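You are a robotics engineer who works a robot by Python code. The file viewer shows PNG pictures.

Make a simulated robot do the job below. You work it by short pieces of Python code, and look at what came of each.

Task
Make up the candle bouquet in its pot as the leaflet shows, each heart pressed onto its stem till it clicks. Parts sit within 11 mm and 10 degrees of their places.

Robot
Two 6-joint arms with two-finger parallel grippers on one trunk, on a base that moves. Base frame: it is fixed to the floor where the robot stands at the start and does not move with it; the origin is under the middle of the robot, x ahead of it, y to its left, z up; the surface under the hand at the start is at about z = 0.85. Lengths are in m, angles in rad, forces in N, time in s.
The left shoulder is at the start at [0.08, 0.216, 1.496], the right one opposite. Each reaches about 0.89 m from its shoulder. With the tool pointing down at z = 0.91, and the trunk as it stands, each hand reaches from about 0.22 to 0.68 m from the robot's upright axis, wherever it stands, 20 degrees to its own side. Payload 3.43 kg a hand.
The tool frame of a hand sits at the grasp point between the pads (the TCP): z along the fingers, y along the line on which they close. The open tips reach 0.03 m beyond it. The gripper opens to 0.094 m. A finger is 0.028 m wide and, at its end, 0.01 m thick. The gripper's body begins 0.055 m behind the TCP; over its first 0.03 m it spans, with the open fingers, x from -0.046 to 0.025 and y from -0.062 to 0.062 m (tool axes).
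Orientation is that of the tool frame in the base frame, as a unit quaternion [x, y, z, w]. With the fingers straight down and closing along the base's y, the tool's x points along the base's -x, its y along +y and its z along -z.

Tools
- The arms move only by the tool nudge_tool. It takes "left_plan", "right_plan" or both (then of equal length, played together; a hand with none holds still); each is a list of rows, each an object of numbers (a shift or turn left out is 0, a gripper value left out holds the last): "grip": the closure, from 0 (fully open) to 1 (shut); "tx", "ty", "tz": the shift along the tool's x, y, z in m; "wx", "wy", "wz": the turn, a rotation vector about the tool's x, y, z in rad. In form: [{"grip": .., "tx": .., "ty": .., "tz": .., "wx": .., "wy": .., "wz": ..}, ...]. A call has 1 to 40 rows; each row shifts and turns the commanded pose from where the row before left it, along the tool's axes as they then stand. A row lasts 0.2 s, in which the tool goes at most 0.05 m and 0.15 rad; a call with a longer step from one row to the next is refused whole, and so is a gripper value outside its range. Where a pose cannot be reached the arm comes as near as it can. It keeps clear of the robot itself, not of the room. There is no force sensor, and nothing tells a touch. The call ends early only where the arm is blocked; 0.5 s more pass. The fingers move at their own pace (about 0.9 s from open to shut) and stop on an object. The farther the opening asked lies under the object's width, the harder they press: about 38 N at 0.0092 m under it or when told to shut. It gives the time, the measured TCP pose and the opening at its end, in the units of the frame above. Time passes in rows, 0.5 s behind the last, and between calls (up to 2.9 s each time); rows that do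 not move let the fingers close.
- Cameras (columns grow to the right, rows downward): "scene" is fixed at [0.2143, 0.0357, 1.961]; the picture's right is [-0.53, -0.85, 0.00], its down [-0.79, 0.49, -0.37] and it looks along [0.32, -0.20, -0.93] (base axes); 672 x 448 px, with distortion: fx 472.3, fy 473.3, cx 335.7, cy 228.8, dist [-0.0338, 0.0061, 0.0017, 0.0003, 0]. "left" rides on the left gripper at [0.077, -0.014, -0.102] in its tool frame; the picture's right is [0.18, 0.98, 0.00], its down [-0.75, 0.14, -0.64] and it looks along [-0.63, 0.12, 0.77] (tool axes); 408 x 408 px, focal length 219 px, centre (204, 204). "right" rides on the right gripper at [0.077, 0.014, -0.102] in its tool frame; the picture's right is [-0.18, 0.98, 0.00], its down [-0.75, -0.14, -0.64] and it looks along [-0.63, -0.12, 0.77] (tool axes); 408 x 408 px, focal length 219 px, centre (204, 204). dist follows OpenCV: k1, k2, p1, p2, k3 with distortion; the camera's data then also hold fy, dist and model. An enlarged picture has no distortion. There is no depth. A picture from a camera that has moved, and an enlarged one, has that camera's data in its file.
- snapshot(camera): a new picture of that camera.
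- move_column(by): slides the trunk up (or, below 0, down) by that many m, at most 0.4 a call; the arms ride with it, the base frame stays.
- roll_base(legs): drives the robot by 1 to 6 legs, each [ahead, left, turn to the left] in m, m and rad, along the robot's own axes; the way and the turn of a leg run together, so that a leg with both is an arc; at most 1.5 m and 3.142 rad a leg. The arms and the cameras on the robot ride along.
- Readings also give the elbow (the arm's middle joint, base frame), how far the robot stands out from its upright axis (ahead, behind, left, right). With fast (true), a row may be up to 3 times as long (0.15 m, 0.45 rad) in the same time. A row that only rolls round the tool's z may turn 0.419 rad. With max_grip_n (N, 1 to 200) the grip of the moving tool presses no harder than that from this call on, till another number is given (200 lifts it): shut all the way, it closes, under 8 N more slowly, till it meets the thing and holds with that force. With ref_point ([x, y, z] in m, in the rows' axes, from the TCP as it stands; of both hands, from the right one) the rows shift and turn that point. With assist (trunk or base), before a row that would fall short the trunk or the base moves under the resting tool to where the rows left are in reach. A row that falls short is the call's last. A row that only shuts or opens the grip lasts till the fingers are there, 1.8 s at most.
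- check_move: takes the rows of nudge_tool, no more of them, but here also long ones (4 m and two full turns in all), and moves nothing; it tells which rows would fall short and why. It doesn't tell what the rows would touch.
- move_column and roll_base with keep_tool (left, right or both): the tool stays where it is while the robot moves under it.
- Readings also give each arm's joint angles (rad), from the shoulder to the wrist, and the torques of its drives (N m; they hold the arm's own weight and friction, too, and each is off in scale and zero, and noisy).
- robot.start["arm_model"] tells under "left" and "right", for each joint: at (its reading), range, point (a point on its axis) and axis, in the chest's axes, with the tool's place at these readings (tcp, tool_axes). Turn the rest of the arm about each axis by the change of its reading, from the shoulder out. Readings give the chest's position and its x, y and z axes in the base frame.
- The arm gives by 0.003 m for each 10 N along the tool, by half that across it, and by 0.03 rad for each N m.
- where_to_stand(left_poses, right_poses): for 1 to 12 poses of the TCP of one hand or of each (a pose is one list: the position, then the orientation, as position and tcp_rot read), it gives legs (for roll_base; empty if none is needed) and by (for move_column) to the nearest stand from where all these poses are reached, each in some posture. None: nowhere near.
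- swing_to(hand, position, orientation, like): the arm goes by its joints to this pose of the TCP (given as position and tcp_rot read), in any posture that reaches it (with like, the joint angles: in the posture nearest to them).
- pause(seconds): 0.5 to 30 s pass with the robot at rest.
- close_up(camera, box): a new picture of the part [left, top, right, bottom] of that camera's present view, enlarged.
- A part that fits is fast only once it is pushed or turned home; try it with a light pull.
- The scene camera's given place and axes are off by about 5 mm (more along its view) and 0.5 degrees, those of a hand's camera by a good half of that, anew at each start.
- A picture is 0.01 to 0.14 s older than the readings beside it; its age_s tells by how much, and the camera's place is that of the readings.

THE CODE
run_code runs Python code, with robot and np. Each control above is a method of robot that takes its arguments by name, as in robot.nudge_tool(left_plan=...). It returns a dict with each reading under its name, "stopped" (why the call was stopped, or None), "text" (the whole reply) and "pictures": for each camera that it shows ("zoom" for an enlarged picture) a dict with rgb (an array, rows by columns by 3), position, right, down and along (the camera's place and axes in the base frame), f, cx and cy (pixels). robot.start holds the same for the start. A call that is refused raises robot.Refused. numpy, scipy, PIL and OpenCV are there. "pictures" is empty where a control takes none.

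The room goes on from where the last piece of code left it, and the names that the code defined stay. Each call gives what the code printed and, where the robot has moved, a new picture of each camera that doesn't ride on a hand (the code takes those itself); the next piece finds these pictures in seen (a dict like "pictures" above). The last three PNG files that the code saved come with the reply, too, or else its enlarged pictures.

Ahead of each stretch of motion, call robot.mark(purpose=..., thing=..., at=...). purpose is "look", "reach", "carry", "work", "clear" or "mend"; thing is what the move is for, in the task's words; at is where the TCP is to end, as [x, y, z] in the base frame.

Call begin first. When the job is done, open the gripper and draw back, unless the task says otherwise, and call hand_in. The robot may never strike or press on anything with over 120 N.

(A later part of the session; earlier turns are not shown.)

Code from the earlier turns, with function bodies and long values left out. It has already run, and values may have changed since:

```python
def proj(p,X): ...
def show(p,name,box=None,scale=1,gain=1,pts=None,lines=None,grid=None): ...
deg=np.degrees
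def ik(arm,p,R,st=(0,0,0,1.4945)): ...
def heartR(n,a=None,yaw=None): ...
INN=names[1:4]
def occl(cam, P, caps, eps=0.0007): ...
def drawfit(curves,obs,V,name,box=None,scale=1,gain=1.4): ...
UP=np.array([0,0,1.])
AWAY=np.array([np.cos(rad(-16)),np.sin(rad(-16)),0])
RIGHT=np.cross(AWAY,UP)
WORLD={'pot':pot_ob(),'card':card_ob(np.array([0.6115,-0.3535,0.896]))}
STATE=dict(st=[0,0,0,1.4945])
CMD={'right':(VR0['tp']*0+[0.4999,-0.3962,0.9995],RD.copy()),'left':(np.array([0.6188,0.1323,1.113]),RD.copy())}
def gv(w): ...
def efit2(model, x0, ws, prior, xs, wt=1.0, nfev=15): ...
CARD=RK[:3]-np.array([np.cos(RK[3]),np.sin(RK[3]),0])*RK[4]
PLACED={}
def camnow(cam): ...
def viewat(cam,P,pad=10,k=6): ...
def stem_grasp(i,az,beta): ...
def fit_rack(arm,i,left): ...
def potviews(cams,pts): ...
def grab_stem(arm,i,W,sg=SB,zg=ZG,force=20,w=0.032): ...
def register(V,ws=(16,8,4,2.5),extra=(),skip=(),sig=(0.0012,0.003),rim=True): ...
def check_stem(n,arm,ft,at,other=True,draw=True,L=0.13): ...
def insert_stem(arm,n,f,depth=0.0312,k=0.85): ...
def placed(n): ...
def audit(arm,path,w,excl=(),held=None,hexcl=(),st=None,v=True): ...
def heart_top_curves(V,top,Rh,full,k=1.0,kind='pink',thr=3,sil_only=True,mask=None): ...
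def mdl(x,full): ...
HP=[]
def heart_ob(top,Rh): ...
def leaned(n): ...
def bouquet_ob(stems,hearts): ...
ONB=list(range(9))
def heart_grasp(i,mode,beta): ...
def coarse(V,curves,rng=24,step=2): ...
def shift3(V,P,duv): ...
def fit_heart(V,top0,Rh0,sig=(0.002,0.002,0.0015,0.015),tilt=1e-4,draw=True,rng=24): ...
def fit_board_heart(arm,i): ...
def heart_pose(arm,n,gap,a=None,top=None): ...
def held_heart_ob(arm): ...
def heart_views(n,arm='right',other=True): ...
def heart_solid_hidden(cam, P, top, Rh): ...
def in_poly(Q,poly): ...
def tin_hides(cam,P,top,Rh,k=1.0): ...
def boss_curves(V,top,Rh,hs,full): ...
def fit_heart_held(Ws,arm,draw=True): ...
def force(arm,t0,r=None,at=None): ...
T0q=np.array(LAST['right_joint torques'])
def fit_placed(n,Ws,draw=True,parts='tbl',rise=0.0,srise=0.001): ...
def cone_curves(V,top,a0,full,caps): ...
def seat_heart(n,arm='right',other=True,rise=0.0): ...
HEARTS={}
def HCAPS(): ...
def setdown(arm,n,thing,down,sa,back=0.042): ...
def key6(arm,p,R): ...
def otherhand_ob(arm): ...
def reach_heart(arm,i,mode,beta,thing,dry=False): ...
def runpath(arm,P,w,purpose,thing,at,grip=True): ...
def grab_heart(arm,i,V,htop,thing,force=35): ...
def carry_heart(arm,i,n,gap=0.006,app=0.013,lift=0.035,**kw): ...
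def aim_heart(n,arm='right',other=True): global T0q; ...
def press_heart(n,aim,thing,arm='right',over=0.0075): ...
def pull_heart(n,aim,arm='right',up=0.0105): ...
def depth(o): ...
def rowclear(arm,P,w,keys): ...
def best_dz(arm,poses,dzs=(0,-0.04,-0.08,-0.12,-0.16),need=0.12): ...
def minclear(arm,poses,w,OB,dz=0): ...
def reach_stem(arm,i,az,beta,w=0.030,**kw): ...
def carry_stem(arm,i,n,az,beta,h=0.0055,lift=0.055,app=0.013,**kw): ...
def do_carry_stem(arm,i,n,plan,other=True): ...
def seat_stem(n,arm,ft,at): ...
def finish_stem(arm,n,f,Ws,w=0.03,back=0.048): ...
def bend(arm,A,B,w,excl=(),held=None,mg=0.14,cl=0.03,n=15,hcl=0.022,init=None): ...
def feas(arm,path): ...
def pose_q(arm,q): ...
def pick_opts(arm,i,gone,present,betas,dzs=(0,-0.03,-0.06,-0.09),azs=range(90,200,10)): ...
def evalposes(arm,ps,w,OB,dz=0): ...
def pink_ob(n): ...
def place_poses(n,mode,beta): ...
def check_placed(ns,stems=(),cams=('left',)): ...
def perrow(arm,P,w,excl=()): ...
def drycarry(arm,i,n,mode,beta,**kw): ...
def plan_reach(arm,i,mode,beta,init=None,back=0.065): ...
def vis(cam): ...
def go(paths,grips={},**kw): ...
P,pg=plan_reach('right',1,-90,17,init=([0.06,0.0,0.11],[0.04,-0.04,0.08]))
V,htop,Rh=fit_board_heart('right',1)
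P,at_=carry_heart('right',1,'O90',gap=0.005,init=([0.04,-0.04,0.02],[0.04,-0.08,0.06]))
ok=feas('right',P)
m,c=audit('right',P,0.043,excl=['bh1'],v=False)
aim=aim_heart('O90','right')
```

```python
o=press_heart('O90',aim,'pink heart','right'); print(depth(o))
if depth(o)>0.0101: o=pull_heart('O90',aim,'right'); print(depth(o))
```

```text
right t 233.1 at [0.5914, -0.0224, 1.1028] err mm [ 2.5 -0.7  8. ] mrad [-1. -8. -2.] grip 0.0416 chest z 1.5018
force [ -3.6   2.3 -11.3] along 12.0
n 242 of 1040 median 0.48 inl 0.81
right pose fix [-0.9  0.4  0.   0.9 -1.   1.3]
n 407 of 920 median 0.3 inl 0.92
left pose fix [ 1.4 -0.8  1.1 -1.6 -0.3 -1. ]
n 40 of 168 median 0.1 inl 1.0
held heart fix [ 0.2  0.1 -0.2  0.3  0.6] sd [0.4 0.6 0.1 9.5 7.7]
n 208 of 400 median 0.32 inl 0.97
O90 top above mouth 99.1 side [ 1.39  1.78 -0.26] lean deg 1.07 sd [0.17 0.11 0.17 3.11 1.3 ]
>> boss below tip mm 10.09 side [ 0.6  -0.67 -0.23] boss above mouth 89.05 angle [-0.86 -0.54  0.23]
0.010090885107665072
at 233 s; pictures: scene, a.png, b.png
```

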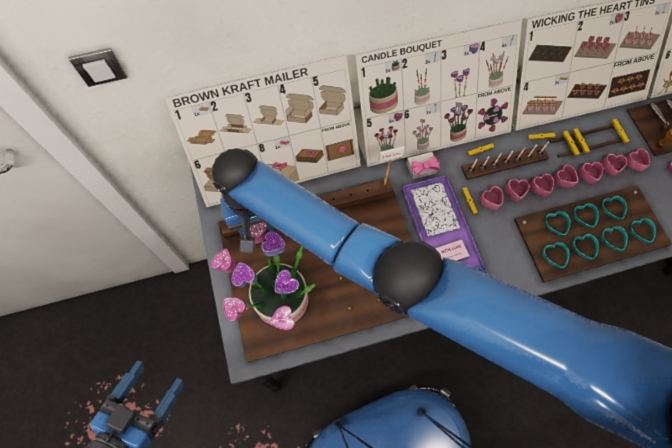

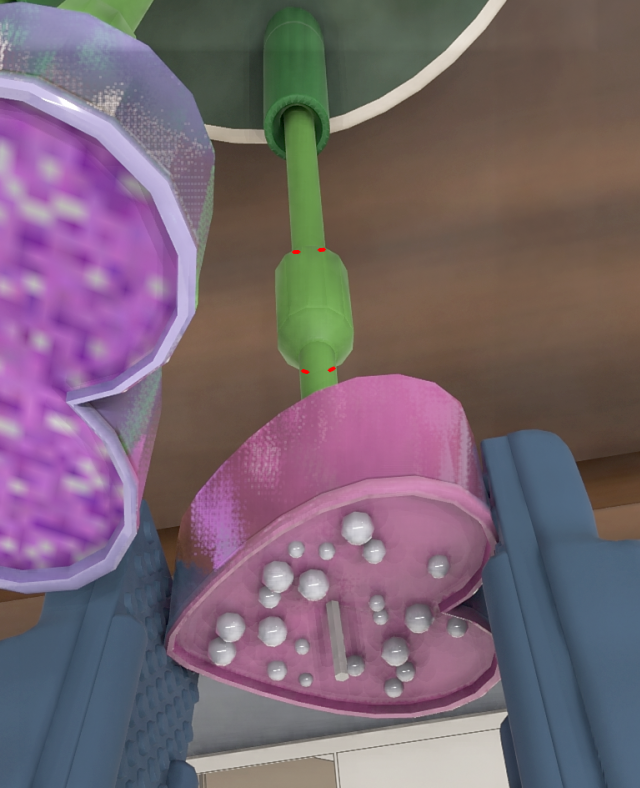

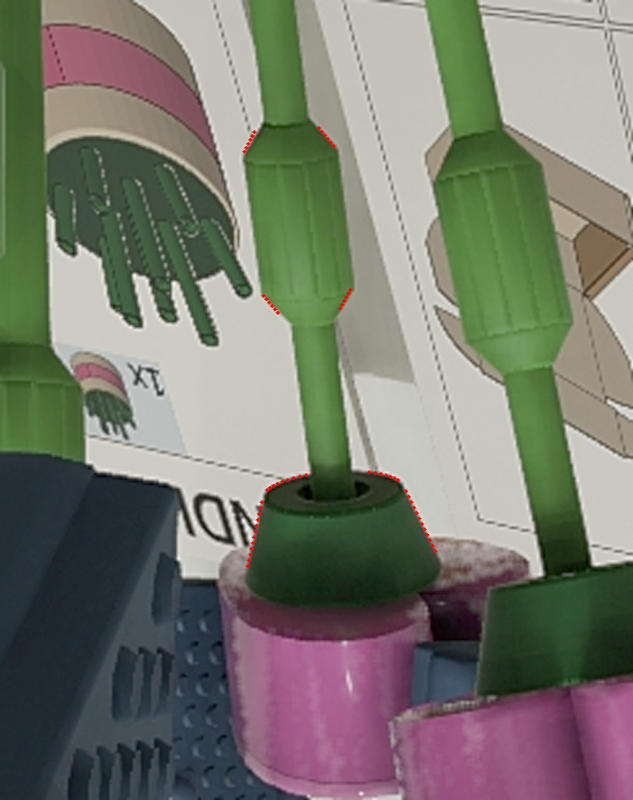

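```python
pc,Rc=CMD['right']; go({'right':[(pc-aim[2]*0.0012,Rc)]}); F=force('right',T0q,at=aim[3]); print('force',F.round(1),-F@aim[2])
o=seat_heart('O90','right'); print(depth(o))
o=pull_heart('O90',aim,'right',up=0.0117); print(depth(o))
```

```text
right t 233.5 at [0.5916, -0.0221, 1.1027] err mm [ 3.1 -0.5  9.1] mrad [-1. -8. -2.] grip 0.0416 chest z 1.5017
force [ -3.2   3.1 -14.6] 15.119832477897322
n 239 of 1040 median 0.48 inl 0.81
right pose fix [-0.8  0.4  0.   0.9 -1.   1.4]
n 403 of 920 median 0.32 inl 0.9
left pose fix [ 1.4 -0.8  1.  -1.7 -0.6 -1. ]
n 41 of 168 median 0.11 inl 0.98
held heart fix [ 0.2  0.1 -0.2  0.2  0.5] sd [0.4 0.6 0.1 9.5 7.7]
n 208 of 400 median 0.33 inl 0.98
O90 top above mouth 99.1 side [ 1.61  1.98 -0.31] lean deg 1.17 sd [0.17 0.11 0.17 3.11 1.32]
>> boss below tip mm 10.08 side [ 0.56 -0.68 -0.22] boss above mouth 89.03 angle [-0.88 -0.47  0.24]
0.010080470139889674
right t 234.7 at [0.5931, -0.0233, 1.1061] err mm [ 0.9 -0.8  1.4] mrad [-0. -2. -4.] grip 0.0416 chest z 1.5016
force [-1.3  1.3 -0.2]
n 242 of 1040 median 0.54 inl 0.84
right pose fix [-0.6  0.2 -0.4  1.  -0.8  0.9]
n 400 of 920 median 0.3 inl 0.93
left pose fix [ 1.5 -0.8  1.2 -1.1 -0.3 -1.3]
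n 41 of 168 median 0.12 inl 1.0
held heart fix [ 0.2  0.1 -0.2  0.3  0.5] sd [0.4 0.6 0.1 9.5 7.7]
n 208 of 400 median 0.32 inl 0.98
O90 top above mouth 102.4 side [ 2.16  1.32 -0.53] lean deg 1.2 sd [0.17 0.12 0.18 3.13 1.34]
>> boss below tip mm 10.07 side [ 0.56 -0.72 -0.23] boss above mouth 92.36 angle [-0.63 -0.58  0.16]
0.01007130298239164
at 235 s; pictures: scene, a.png, b.png
```

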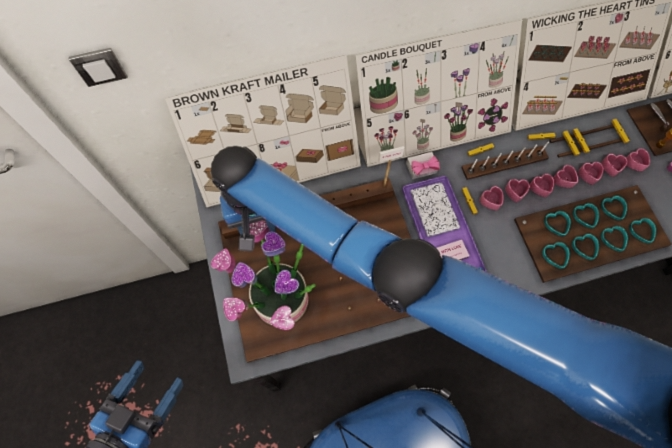

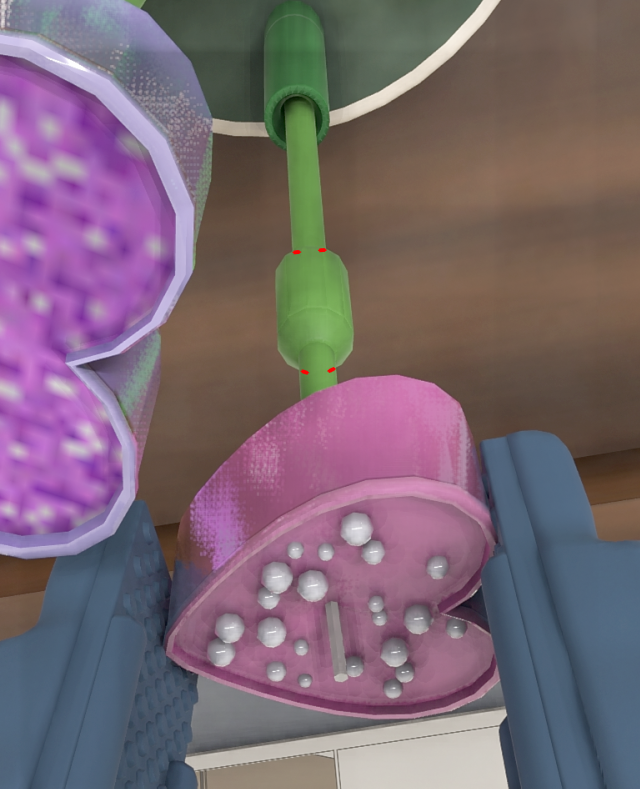

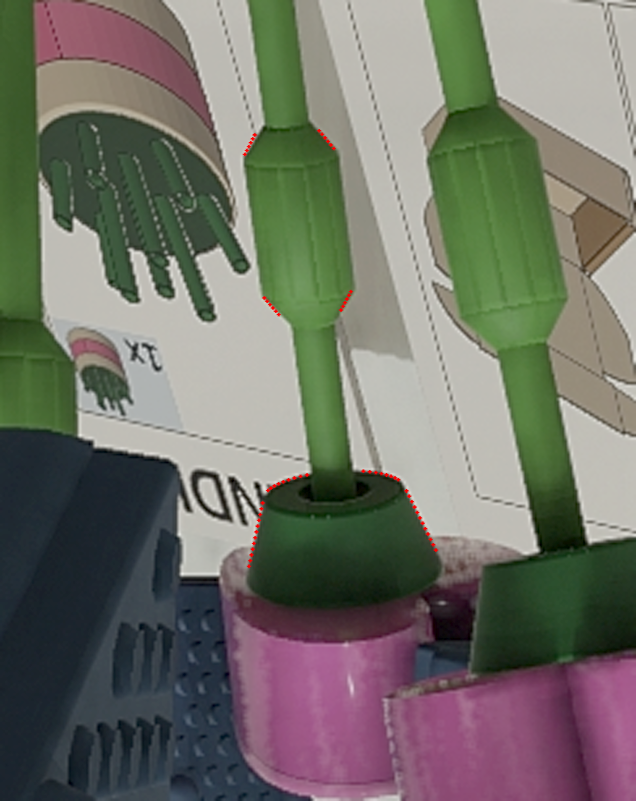

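```python
setdown('right','O90','pink heart',0.0048,aim[2],back=0.036)
P,pg=plan_reach('right',4,90,30,init=([0.03,-0.06,0.09],[0.0,-0.05,0.08]))
print([ik('right',*k,STATE['st'])[0].round(2).tolist() for k in P[::4]])
P2=drycarry('right',4,'O30',90,30,init=([0.0,-0.02,0.05],[0.0,-0.06,0.06]))
print([ik('right',*k,STATE['st'])[0].round(2).tolist() for k in P2[::3]])
```

```text
right t 235.5 at [0.5923, -0.0235, 1.1039] err mm [ 1.6 -1.3  3.7] mrad [ 6. -3.  2.] grip 0.0416 chest z 1.5017
force [-1.9  1.6 -4.2]
right: 4 rows, margin 0.28 at 0 (end 0.30), clear 12 mm hI60 at 0, joint step 0.05
right t 237.2 at [0.5923, -0.0219, 1.137] err mm [0.2 0.2 0.9] mrad [ 6. -3.  2.] grip 0.0568 chest z 1.5016
bend cost 1.54 [ 0.09 -0.08  0.12  0.05 -0.04 -0.05  0.02 -0.02  0.02  0.   -0.01 -0.01]
right: 17 rows, margin 0.16 at 5 (end 0.49), clear 14 mm hO90 at 0, joint step 0.17
0.28/14hO90 0.24/18hO90 0.20/25 0.18/30 0.16/42 0.16/54 0.17/48 0.18/50 0.21/54 0.24/69 0.27/88 0.31/90 0.34/67 0.38/51 0.41/42 0.46/24 0.49/17bh4
(True, 'every row is in reach') other hand 0.241
[[ 0.593 -0.03   1.138]
 [ 0.598 -0.075  1.147]
 [ 0.591 -0.123  1.14 ]
 [ 0.572 -0.159  1.117]
 [ 0.544 -0.186  1.082]
 [ 0.51  -0.208  1.042]
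 [ 0.476 -0.228  1.001]
 [ 0.444 -0.249  0.964]
 [ 0.443 -0.241  0.94 ]]
[[-0.52, 1.0, 0.0, 0.7, 0.02, -1.73, 0.64], [-0.34, 0.79, 0.0, 1.12, 0.15, -1.84, 0.11], [-0.19, 0.53, 0.0, 1.38, 0.3, -1.8, -0.45], [-0.05, 0.27, 0.0, 1.49, 0.44, -1.66, -1.07], [0.02, 0.18, 0.0, 1.4, 0.52, -1.52, -1.46]]
bend cost 0.5 [-0.   -0.    0.01 -0.    0.01 -0.    0.02 -0.03  0.08  0.1  -0.1  -0.  ]
right: 11 rows, margin 0.13 at 8 (end 0.16), clear 23 mm hI60 at 10, joint step 0.12
 held: 59 60 61 71 82 97 109 97 87 78 66 56 46 36 33 24 21 16 12 9sO30 6sO30
0.59/39 0.53/49 0.44/76 0.35/107 0.28/89 0.23/69 0.18/50 0.15/46 0.13/39 0.15/24 0.16/23
[[ 0.449 -0.221  0.913]
 [ 0.458 -0.212  0.964]
 [ 0.482 -0.191  1.027]
 [ 0.507 -0.168  1.088]
 [ 0.528 -0.123  1.127]
 [ 0.529 -0.106  1.114]]
[[-0.03, 0.2, 0.0, 1.29, 0.52, -1.42, -1.47], [-0.05, 0.28, 0.0, 1.41, 0.59, -1.65, -1.44], [-0.08, 0.46, 0.0, 1.37, 0.77, -1.83, -1.47], [-0.17, 0.64, 0.0, 1.11, 0.87, -1.86, -1.57]]
at 237 s; pictures: scene
```

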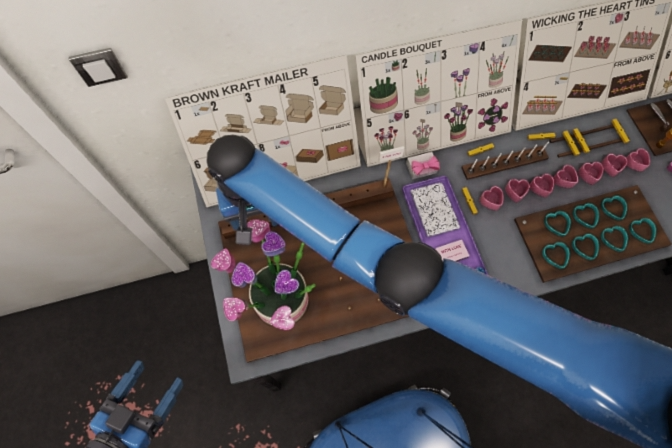

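```python
runpath('right',P,0.057,'reach','pink heart',pg)
V,htop,Rh=fit_board_heart('right',4)
print(htop-HP[4],deg(np.arctan2(Rh[1,0],Rh[0,0])))
Ws=check_placed(INN+['O150','O90'],['O30','O330'],cams=('left',))
```

```text
right t 241.0 at [0.4442, -0.2407, 0.9404] err mm [ 1.  -0.1  0.8] mrad [ 5. -1.  2.] grip 0.0568 chest z 1.5016
n 56 of 60 median 0.3 inl 0.95
heart off [-0.1  0.  -0.4  0.5 -0.   0. ] [0.11 0.24 0.18 5.06 0.1  0.1 ]
[-0.0001  0.     -0.0004] 164.27851603783333
n 397 of 920 median 0.29 inl 0.9
left pose fix [ 2.2 -0.1  0.1 -0.2 -0.1 -0.4]
n 393 of 1040 median 0.19 inl 1.0
scene pose fix [-1.   0.8  0.8  0.1  0.2  0. ]
n 250 of 496 median 0.18 inl 0.99
O30 top above mouth 99.8 side [ 1.19 -3.52 -1.13] lean deg 1.85 sd [0.12 0.14 0.2  2.53 2.08]
n 121 of 496 median 0.18 inl 1.0
O330 top above mouth 99.8 side [-2.79 -2.32 -1.11] lean deg 1.83 sd [0.26 0.22 0.96 2.13 3.72]
n 56 of 60 median 0.29 inl 1.0
>> I180 off nominal mm 5.4 tilt deg 2.0 turn deg 1.1
n 56 of 60 median 0.29 inl 1.0
>> I60 off nominal mm 5.8 tilt deg 2.2 turn deg -0.1
n 56 of 60 median 0.31 inl 1.0
>> I300 off nominal mm 5.1 tilt deg 1.9 turn deg -2.5
n 56 of 60 median 0.27 inl 0.96
>> O150 off nominal mm 5.8 tilt deg 2.2 turn deg -0.2
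n 55 of 60 median 0.19 inl 1.0
>> O90 off nominal mm 5.4 tilt deg 2.0 turn deg 0.7
at 241 s; pictures: scene, a.png, c.png, b.png
```

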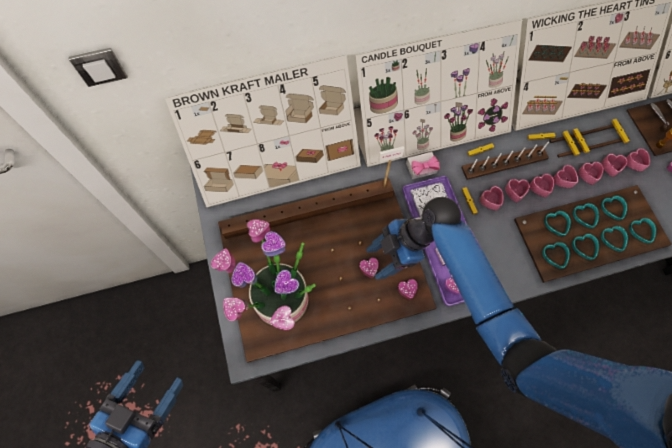

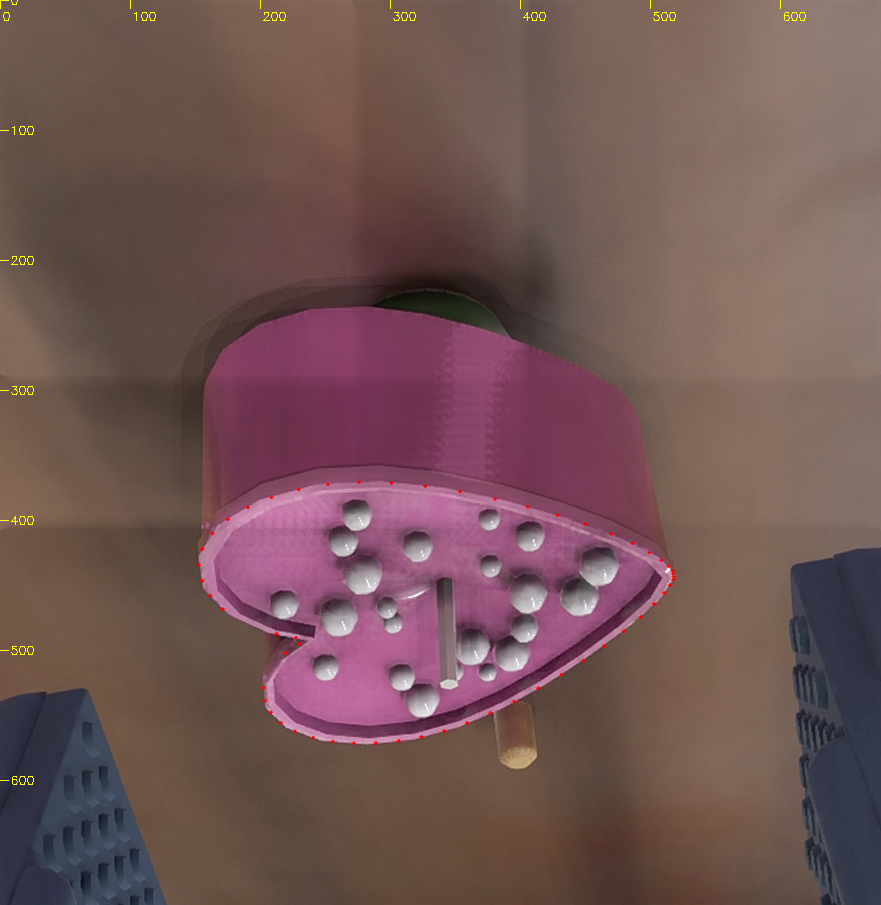

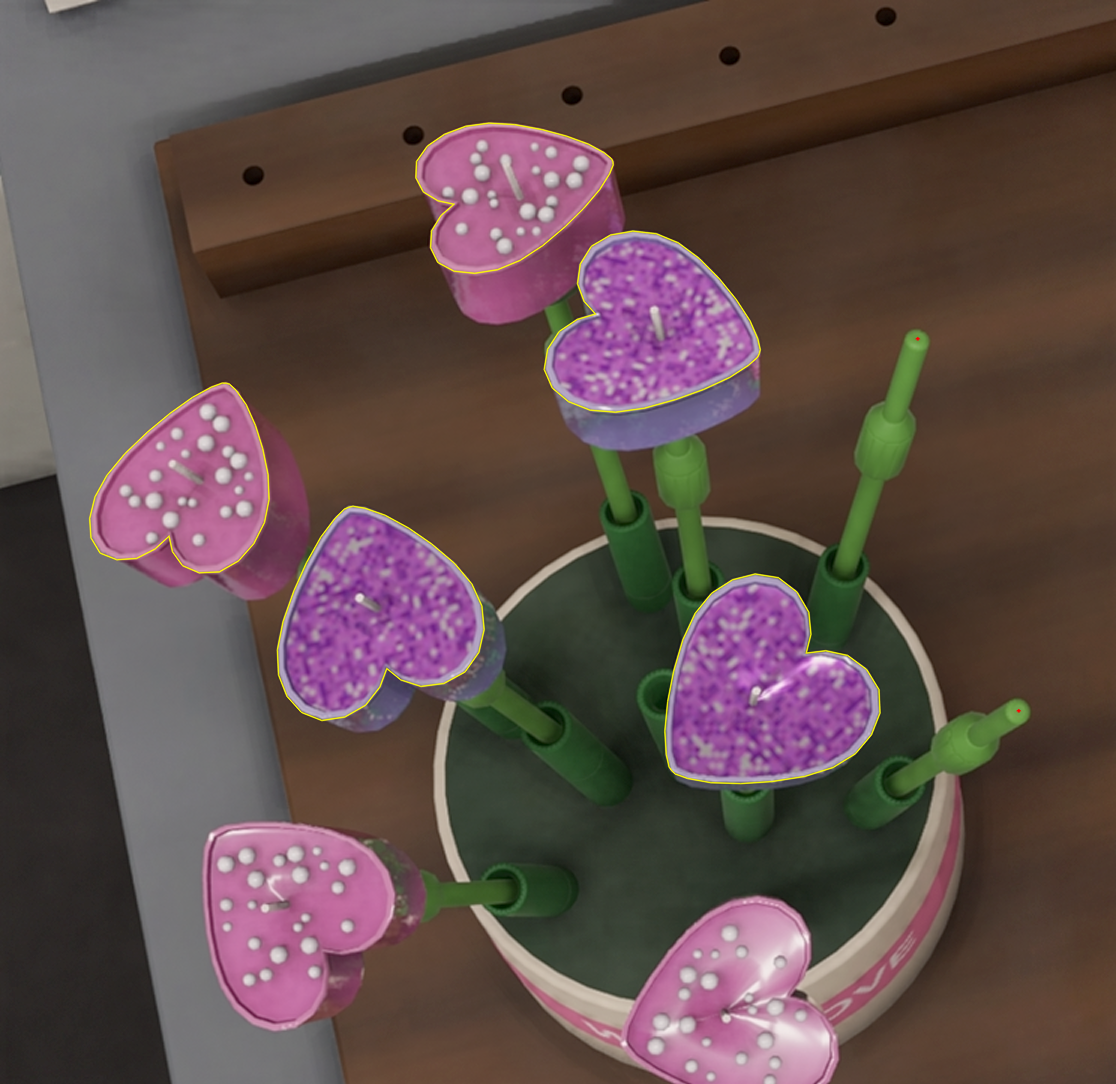

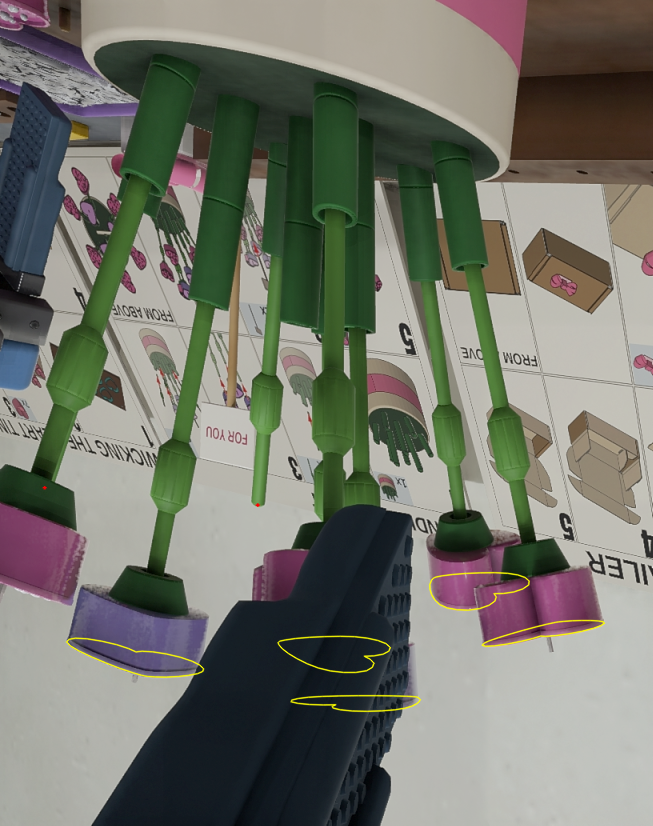

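```python
VC4=viewat('right',np.array([CARD+UP*h+RIGHT*s for h in (-0.02,0.19) for s in (-0.04,0.04)]),6) if (proj(V,CARD+UP*0.05)[0]>-1e9 and False) else None
grab_heart('right',4,V,htop,'pink heart')
P,at_=carry_heart('right',4,'O30',gap=0.005,init=([0.0,-0.005,0.01],[0.02,-0.04,0.08]))
perrow('right',P,0.043,['bh4']); ok=feas('right',P); print(ok); m,c=audit('right',P,0.043,excl=['bh4'],v=False)
assert ok[0] and m>0.08 and c>0.010
runpath('right',P,0,'carry','pink heart',at_,grip=False); WORLD.pop('bh4'); ONB.remove(4)
aim=aim_heart('O30','right')
```

```text
right: 4 rows, margin 0.51 at 0 (end 0.62), clear 5 mm bh4 at 2, joint step 0.05
right t 243.3 at [0.4491, -0.2218, 0.9053] err mm [0.5 1.4 1.9] mrad [7. 0. 2.] grip 0.0416 chest z 1.5016
bend cost 0.5 [-0.   -0.    0.01  0.    0.01 -0.    0.02 -0.03  0.08  0.1  -0.1  -0.  ]
right: 11 rows, margin 0.14 at 8 (end 0.17), clear 23 mm hI60 at 10, joint step 0.12
 held: 58 59 60 70 81 96 111 99 88 79 68 57 47 36 32 23 19 15 11sO30 8sO30 5sO30
0.59/37 0.53/47 0.44/74 0.36/105 0.29/91 0.23/71 0.18/51 0.15/46 0.14/39 0.15/24 0.17/23
(True, 'every row is in reach')
right t 246.0 at [0.53, -0.107, 1.1137] err mm [ 1.1 -0.9  1.3] mrad [ 1.  1. -0.] grip 0.0416 chest z 1.5016
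n 544 of 1040 median 0.46 inl 0.95
right pose fix [-0.7  1.7  0.4 -0.7 -2.  -1.1]
n 404 of 920 median 0.3 inl 0.9
left pose fix [ 2.2 -0.1  0.1 -0.3 -0.5 -0.5]
n 59 of 168 median 0.23 inl 0.97
held heart fix [ 0.1 -0.4 -0.8  1.4  0.7] sd [0.2 0.4 0.1 9.4 7.6]
n 222 of 496 median 0.37 inl 0.97
O30 top above mouth 99.6 side [ 1.01 -3.13 -1.  ] lean deg 1.68 sd [0.08 0.35 0.12 2.17 3.79]
stem top moved [-0.2  0.4 -0. ]
>> gap 6.6 side [-0.18  1.54  0.52] angle [-0.15  0.01  0.02] turn -0.1
at 246 s; pictures: scene, a.png, b.png
```

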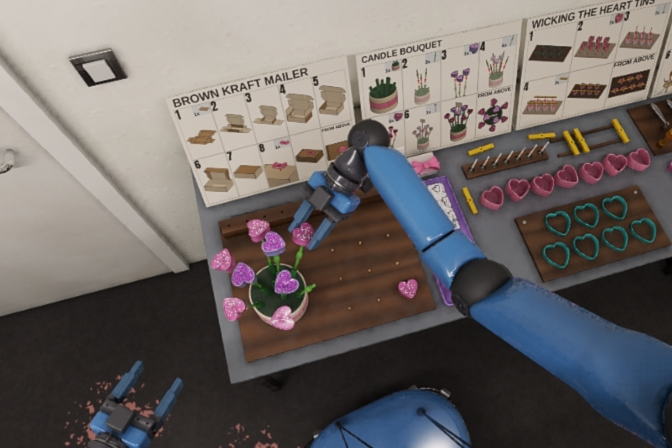

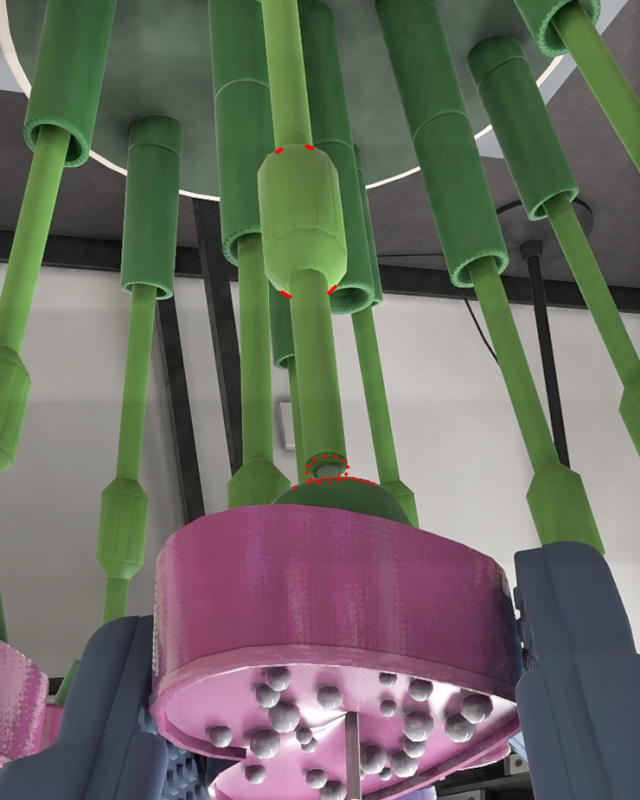

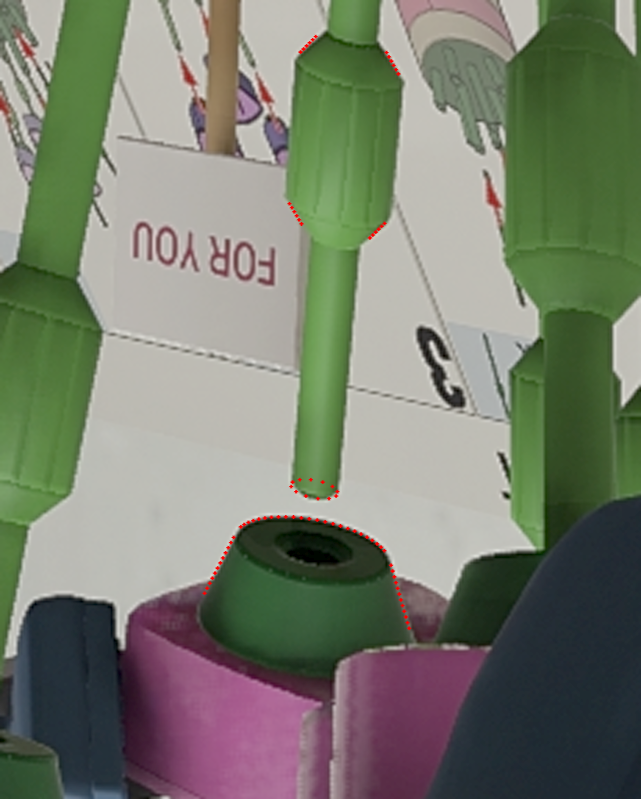

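```python
def scene_heart(top,Rh,n):
    Sc=potviews(['scene'],[top+d*0.03 for d in (UP,AWAY,-AWAY,RIGHT,-RIGHT)])[0]
    oth=[c for m,(t_,R_) in HEARTS.items() for c in [(t_-R_[:,2]*0.021,t_,0.0235)]]
    mdl=lambda x,full: heart_top_curves(Sc,top+x,Rh,full,mask=lambda P:~occl(Sc['position'],P,oth))
    x,sd,obs=efit2(mdl,np.zeros(3),(6,3,2),lambda x:x/[0.003,0.003,0.0002],1e-3,wt=0.7)
    print('scene says heart off by',(x*1000).round(2)); drawfit(mdl(x,False),obs,Sc,'c.png'); return x
x=scene_heart(aim[3],heartR('O30',aim[2]),'O30')
Ws=check_placed([],['O30'],cams=('left',)) if False else None
print(PLACED['O30'],leaned('O30'))
```

```text
n 392 of 1040 median 0.24 inl 1.0
scene pose fix [-1.2  1.   1.4  0.2  0.2  0. ]
n 33 of 60 median 0.18 inl 1.0
scene says heart off by [ 0.26 -0.62 -0.  ]
(array([ 0.523 , -0.0832,  1.0688]), array([ 0.0816, -0.3099,  0.9473])) (array([ 0.5232, -0.0845,  1.0689]), array([ 0.0806, -0.3167,  0.9451]))
at 246 s; pictures: c.png
```

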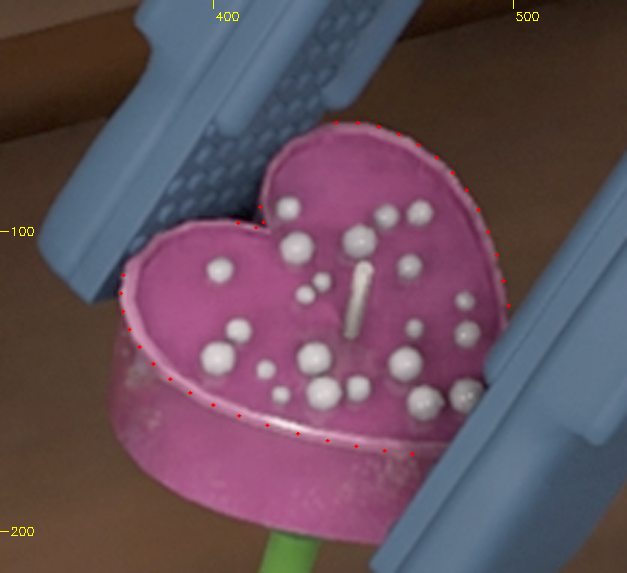

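```python
o=press_heart('O30',aim,'pink heart','right',over=0.008); print(depth(o))
if depth(o)>0.0100: o=pull_heart('O30',aim,'right',up=0.011); print(depth(o))
```

```text
right t 247.8 at [0.5286, -0.1034, 1.0972] err mm [ 1.9 -4.9  8.7] mrad [ 3. -3. -2.] grip 0.0416 chest z 1.5023
force [ -1.    5.7 -12.7] along 13.8
n 539 of 1040 median 0.5 inl 0.92
right pose fix [-0.1  1.6  0.8  0.2  1.1  1.1]
n 418 of 920 median 0.29 inl 0.88
left pose fix [ 0.   0.9  1.  -0.7 -1.  -1.7]
n 58 of 168 median 0.39 inl 0.97
held heart fix [-0.  -0.   0.   0.3 -0.5] sd [0.2 0.4 0.1 9.4 7.5]
n 181 of 400 median 0.36 inl 0.96
O30 top above mouth 99.0 side [ 0.79 -2.8  -0.89] lean deg 1.47 sd [0.12 0.44 0.12 2.67 4.52]
>> boss below tip mm 10.36 side [ 0.12 -0.19 -0.07] boss above mouth 88.66 angle [-0.42  0.12  0.07]
0.010362375812423623
right t 248.7 at [0.5283, -0.1015, 1.1007] err mm [0.7 0.4 1.8] mrad [-5.  0. -0.] grip 0.0416 chest z 1.5021
force [-0.1  0.9  1.3]
n 529 of 1040 median 0.49 inl 0.94
right pose fix [-0.9  3.   0.6 -0.8 -0.8 -0.7]
n 401 of 920 median 0.29 inl 0.9
left pose fix [ 1.7  1.   1.1 -0.   0.  -0.6]
n 56 of 168 median 0.35 inl 0.98
held heart fix [ 0.1 -0.1  0.1  0.6 -0. ] sd [0.2 0.4 0.1 9.4 7.5]
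n 180 of 400 median 0.39 inl 0.96
O30 top above mouth 102.0 side [ 1.14 -1.45 -0.52] lean deg 0.96 sd [0.13 0.46 0.13 2.85 4.61]
>> boss below tip mm 10.25 side [ 0.19 -0.35 -0.12] boss above mouth 91.77 angle [-0.55  0.08  0.07]
0.010246716346522251
at 249 s; pictures: scene, a.png, b.png
```

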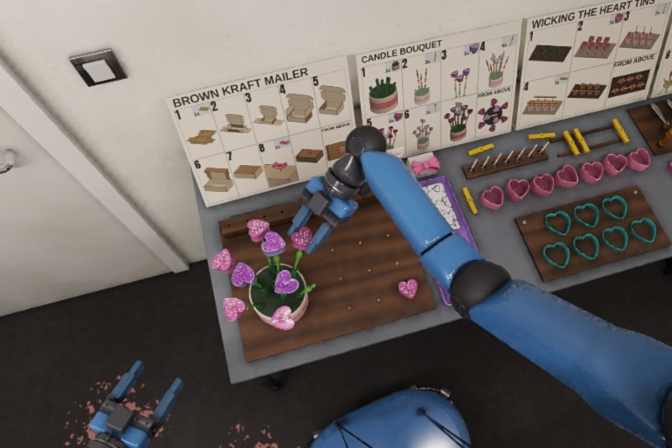

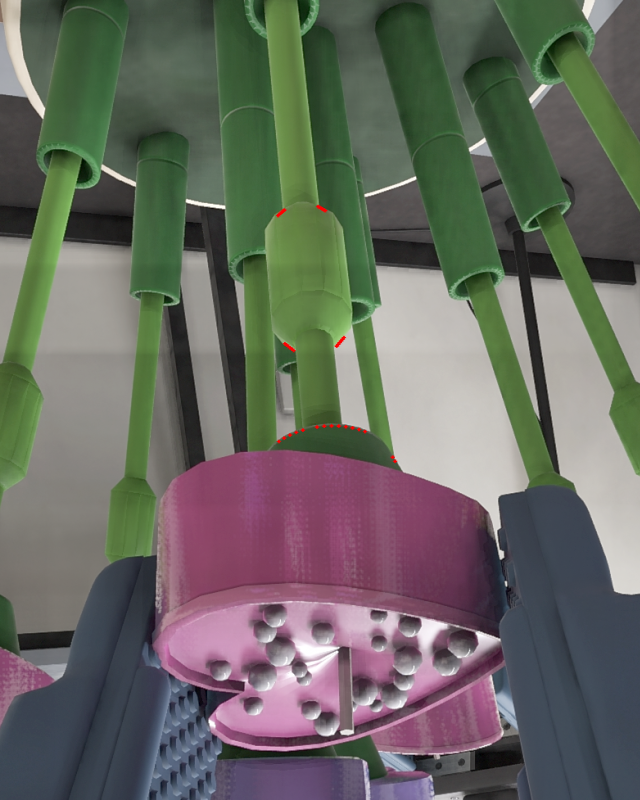

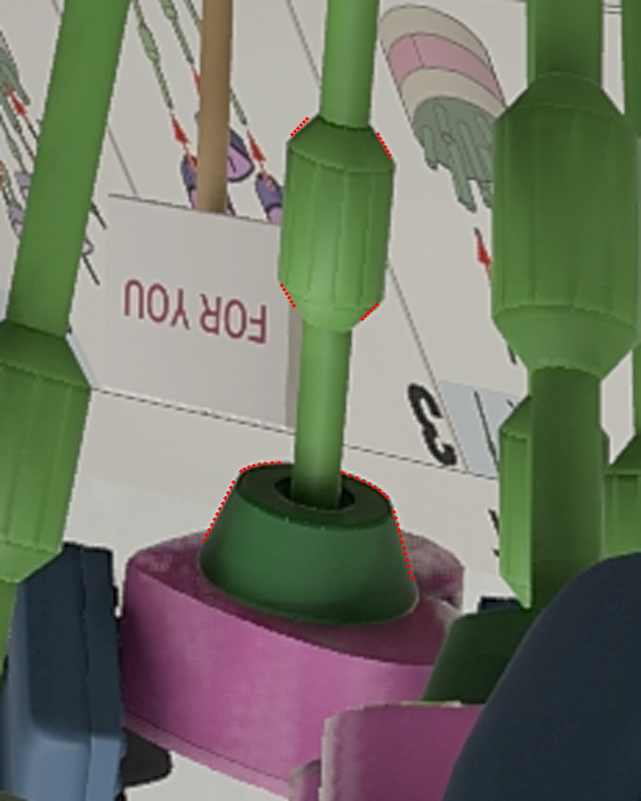

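```python
setdown('right','O30','pink heart',0.0048,aim[2],back=0.036)
P,pg=plan_reach('right',8,90,30,init=([0.02,-0.06,0.06],[0.0,0.0,0.02]))
print([ik('right',*k,STATE['st'])[0].round(2).tolist() for k in P[::3]])
P2=drycarry('right',8,'O330',90,30,init=([0.0,0.0,0.02],[-0.03,-0.03,0.07]))
print([ik('right',*k,STATE['st'])[0].round(2).tolist() for k in P2[::2]])
```

```text
right t 249.6 at [0.5285, -0.102, 1.0965] err mm [ 1.3 -1.6  2.2] mrad [ 2. -2. -4.] grip 0.0416 chest z 1.5023
force [-1.2  2.8 -2. ]
right: 4 rows, margin 0.14 at 3 (end 0.14), clear 25 mm hI60 at 0, joint step 0.03
right t 251.5 at [0.5344, -0.1269, 1.1201] err mm [ 0.4 -0.1  2.3] mrad [ 2. -2. -4.] grip 0.0569 chest z 1.5022
bend cost 0.39 [ 0.05 -0.04  0.04  0.09 -0.17 -0.    0.01 -0.01  0.01  0.01 -0.01 -0.  ]
right: 12 rows, margin 0.14 at 1.5 (end 0.36), clear 14 mm hO30 at 0, joint step 0.11
0.14/13hO30 0.14/21 0.14/36 0.14/61 0.14/90 0.15/118 0.17/94 0.19/68 0.23/49 0.28/43 0.34/24 0.36/17bh8
(True, 'every row is in reach') other hand 0.29
[[ 0.532 -0.134  1.116]
 [ 0.514 -0.18   1.1  ]
 [ 0.473 -0.225  1.065]
 [ 0.424 -0.256  1.025]
 [ 0.375 -0.284  0.984]
 [ 0.35  -0.294  0.947]]
[[-0.12, 0.64, 0.0, 1.1, 0.87, -1.87, -1.61], [0.01, 0.43, 0.0, 1.39, 0.79, -1.87, -1.56], [0.11, 0.19, 0.0, 1.61, 0.66, -1.84, -1.55], [0.23, -0.02, 0.0, 1.72, 0.54, -1.73, -1.6]]
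bend cost 0.25 [-0.   -0.    0.   -0.   -0.    0.   -0.02 -0.05  0.05 -0.02 -0.    0.  ]
right: 12 rows, margin 0.40 at 2 (end 0.48), clear 16 mm hI300 at 11, joint step 0.15
 held: 210 210 209 201 193 183 169 156 143 132 118 104 92 77 63 49 38 26 18 14 12 9sO330 6sO330
0.46/203 0.41/209 0.40/194 0.42/175 0.43/147 0.46/120 0.47/90 0.43/64 0.42/46 0.43/30 0.46/16hI300 0.48/15hI300
[[ 0.357 -0.27   0.913]
 [ 0.362 -0.253  0.961]
 [ 0.373 -0.214  1.019]
 [ 0.385 -0.173  1.074]
 [ 0.403 -0.118  1.114]
 [ 0.419 -0.077  1.12 ]]
[[0.14, -0.03, 0.0, 1.57, 0.52, -1.54, -1.6], [0.1, -0.07, 0.0, 1.75, 0.54, -1.6, -1.44], [-0.0, -0.11, 0.0, 1.95, 0.56, -1.57, -1.17], [-0.13, -0.12, 0.0, 2.1, 0.54, -1.52, -0.89], [-0.3, -0.08, 0.0, 2.15, 0.45, -1.4, -0.6], [-0.42, -0.05, 0.0, 2.11, 0.37, -1.29, -0.45]]
at 251 s; pictures: scene
```

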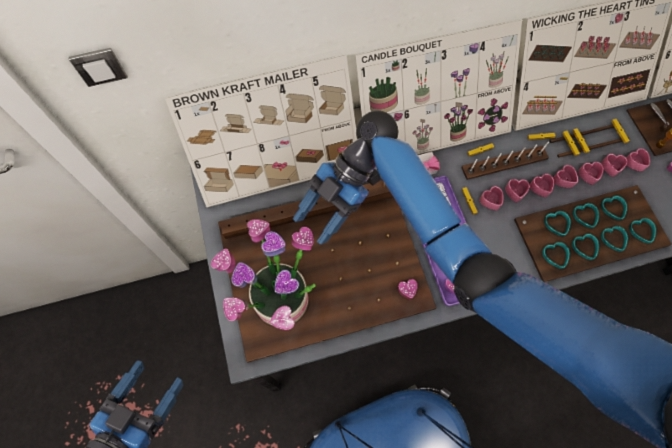

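```python
runpath('right',P,0.057,'reach','pink heart',pg)
V,htop,Rh=fit_board_heart('right',8)
print(htop-HP[8],deg(np.arctan2(Rh[1,0],Rh[0,0])))
Ws=check_placed(['O30'],['O330'],cams=('left','right'))
```

```text
right t 254.1 at [0.3514, -0.2876, 0.9411] err mm [-0.2  2.1  1.5] mrad [ 3. -2.  0.] grip 0.0569 chest z 1.5022
n 56 of 60 median 0.27 inl 0.96
heart off [-0.1  0.1 -0.6 -0.5 -0.  -0. ] [0.11 0.24 0.18 4.96 0.1  0.1 ]
[-0.0001  0.0001 -0.0006] 164.21992858569894
n 405 of 920 median 0.29 inl 0.91
left pose fix [ 1.5  0.8  1.1  0.1 -0.2 -0.5]
numpy/_core/fromnumeric.py:3860: RuntimeWarning: Mean of empty slice.
  return _methods._mean(a, axis=axis, dtype=dtype,
numpy/_core/_methods.py:144: RuntimeWarning: invalid value encountered in scalar divide
  ret = ret.dtype.type(ret / rcount)
code29:27: RuntimeWarning: Mean of empty slice.
  print('n',n,'of',sum(len(o[2]) for o in obs),'median',np.median(np.abs(r)).round(2),'inl',(np.abs(r)<0.9).mean().round(2))
n 0 of 920 median nan inl nan
right pose fix [0. 0. 0. 0. 0. 0.]
n 393 of 1040 median 0.23 inl 1.0
scene pose fix [-1.2  0.9  1.3  0.2  0.2  0. ]
n 119 of 744 median 0.18 inl 1.0
O330 top above mouth 99.8 side [-3.   -2.22 -1.13] lean deg 1.87 sd [0.26 0.22 0.96 2.13 3.73]
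n 56 of 60 median 0.19 inl 1.0
>> O30 off nominal mm 5.4 tilt deg 2.0 turn deg -0.5
at 254 s; pictures: scene, c.png, b.png, a.png
```

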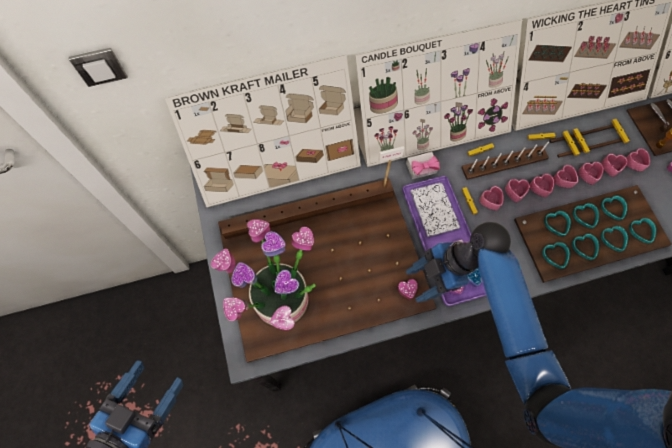

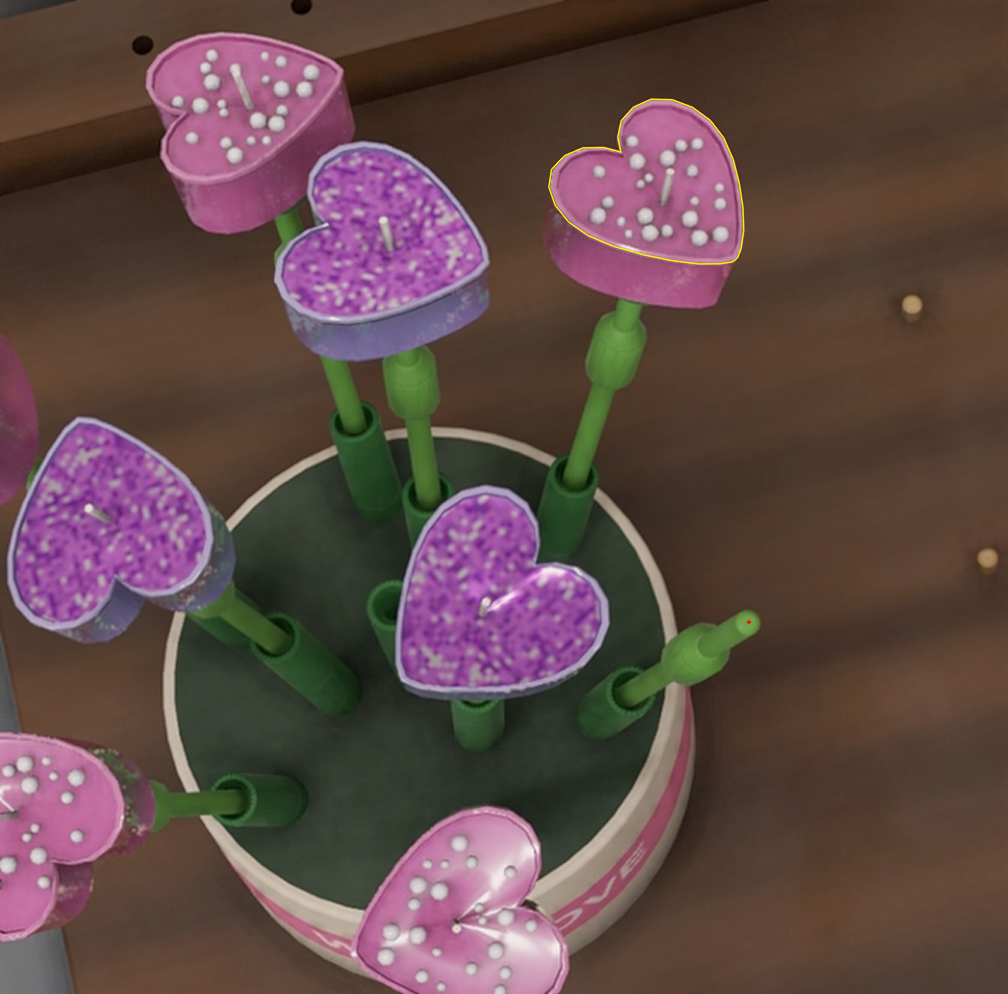

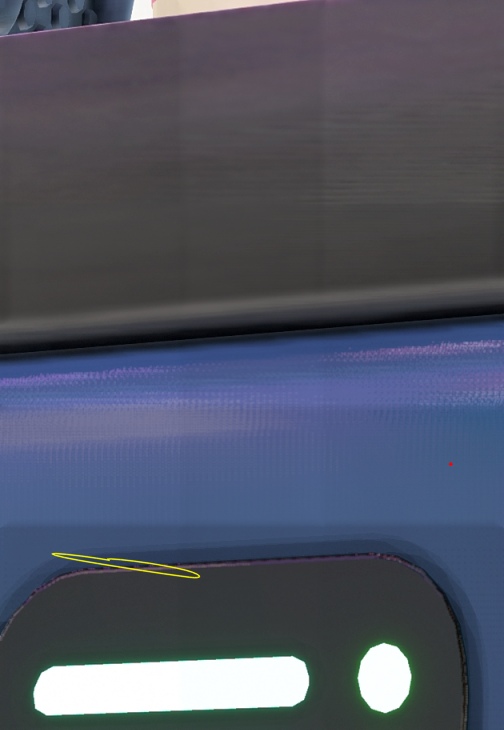

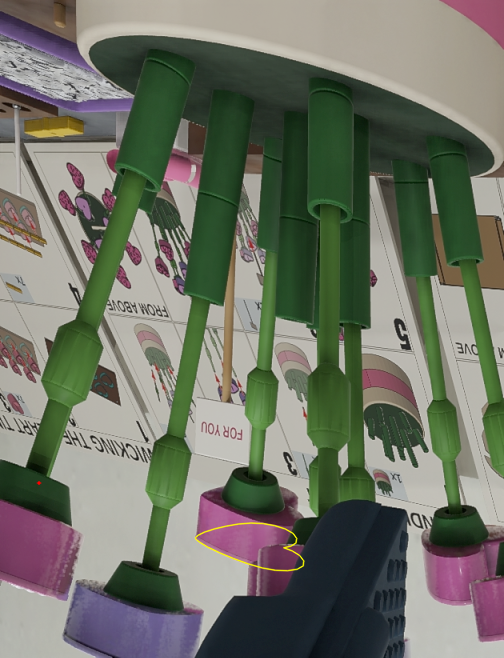

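```python
grab_heart('right',8,V,htop,'pink heart')
P,at_=carry_heart('right',8,'O330',gap=0.005,init=([0.0,0.0,0.0],[-0.02,-0.05,0.05]))
perrow('right',P,0.043,['bh8']); ok=feas('right',P); print(ok); m,c=audit('right',P,0.043,excl=['bh8'],v=False)
assert ok[0] and m>0.08 and c>0.010
runpath('right',P,0,'carry','pink heart',at_,grip=False); WORLD.pop('bh8'); ONB.remove(8)
keepP=PLACED['O330']
aim=aim_heart('O330','right',other=False)
x=scene_heart(aim[3],heartR('O330',aim[2]),'O330')
```

```text
right: 4 rows, margin 0.38 at 0 (end 0.49), clear 5 mm bh8 at 2, joint step 0.05
right t 256.4 at [0.3578, -0.2709, 0.9049] err mm [0.1 1.1 1.5] mrad [4. 1. 2.] grip 0.0418 chest z 1.5022
bend cost 0.24 [-0.   -0.    0.   -0.   -0.    0.   -0.02 -0.05  0.04 -0.02 -0.    0.  ]
right: 12 rows, margin 0.41 at 2 (end 0.48), clear 16 mm hI300 at 11, joint step 0.15
 held: 211 211 210 202 193 184 171 157 144 132 119 105 92 77 63 48 36 25 17 12 11sO330 8sO330 5sO330
0.47/202 0.41/208 0.41/195 0.42/176 0.44/148 0.47/120 0.48/90 0.43/63 0.42/44 0.43/30 0.46/16hI300 0.48/15hI300
(True, 'every row is in reach')
right t 259.3 at [0.42, -0.0754, 1.1151] err mm [-0.2 -0.3  2.6] mrad [-2.  2.  4.] grip 0.0418 chest z 1.5022
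n 534 of 1040 median 0.42 inl 0.92
right pose fix [ 1.3  0.7  0.  -1.8  1.3  0.4]
n 12 of 84 median 0.31 inl 0.92
held heart fix [-0.3 -0.1 -0.7  2.  -0.6] sd [0.5 0.4 0.3 9.8 7.8]
n 115 of 248 median 0.39 inl 0.99
O330 top above mouth 100.5 side [-3.84 -2.71 -1.42] lean deg 2.27 sd [0.78 0.61 0.31 4.68 6.65]
stem top moved [-1.  -0.6  0.3]
>> gap 6.6 side [1.08 1.97 0.75] angle [ 0.34 -0.5  -0.03] turn 0.1
n 392 of 1040 median 0.19 inl 1.0
scene pose fix [-0.9  0.7  0.7  0.1  0.2  0. ]
n 20 of 60 median 0.17 inl 1.0
scene says heart off by [-0.39 -0.9  -0.  ]
at 259 s; pictures: scene, a.png, c.png
```

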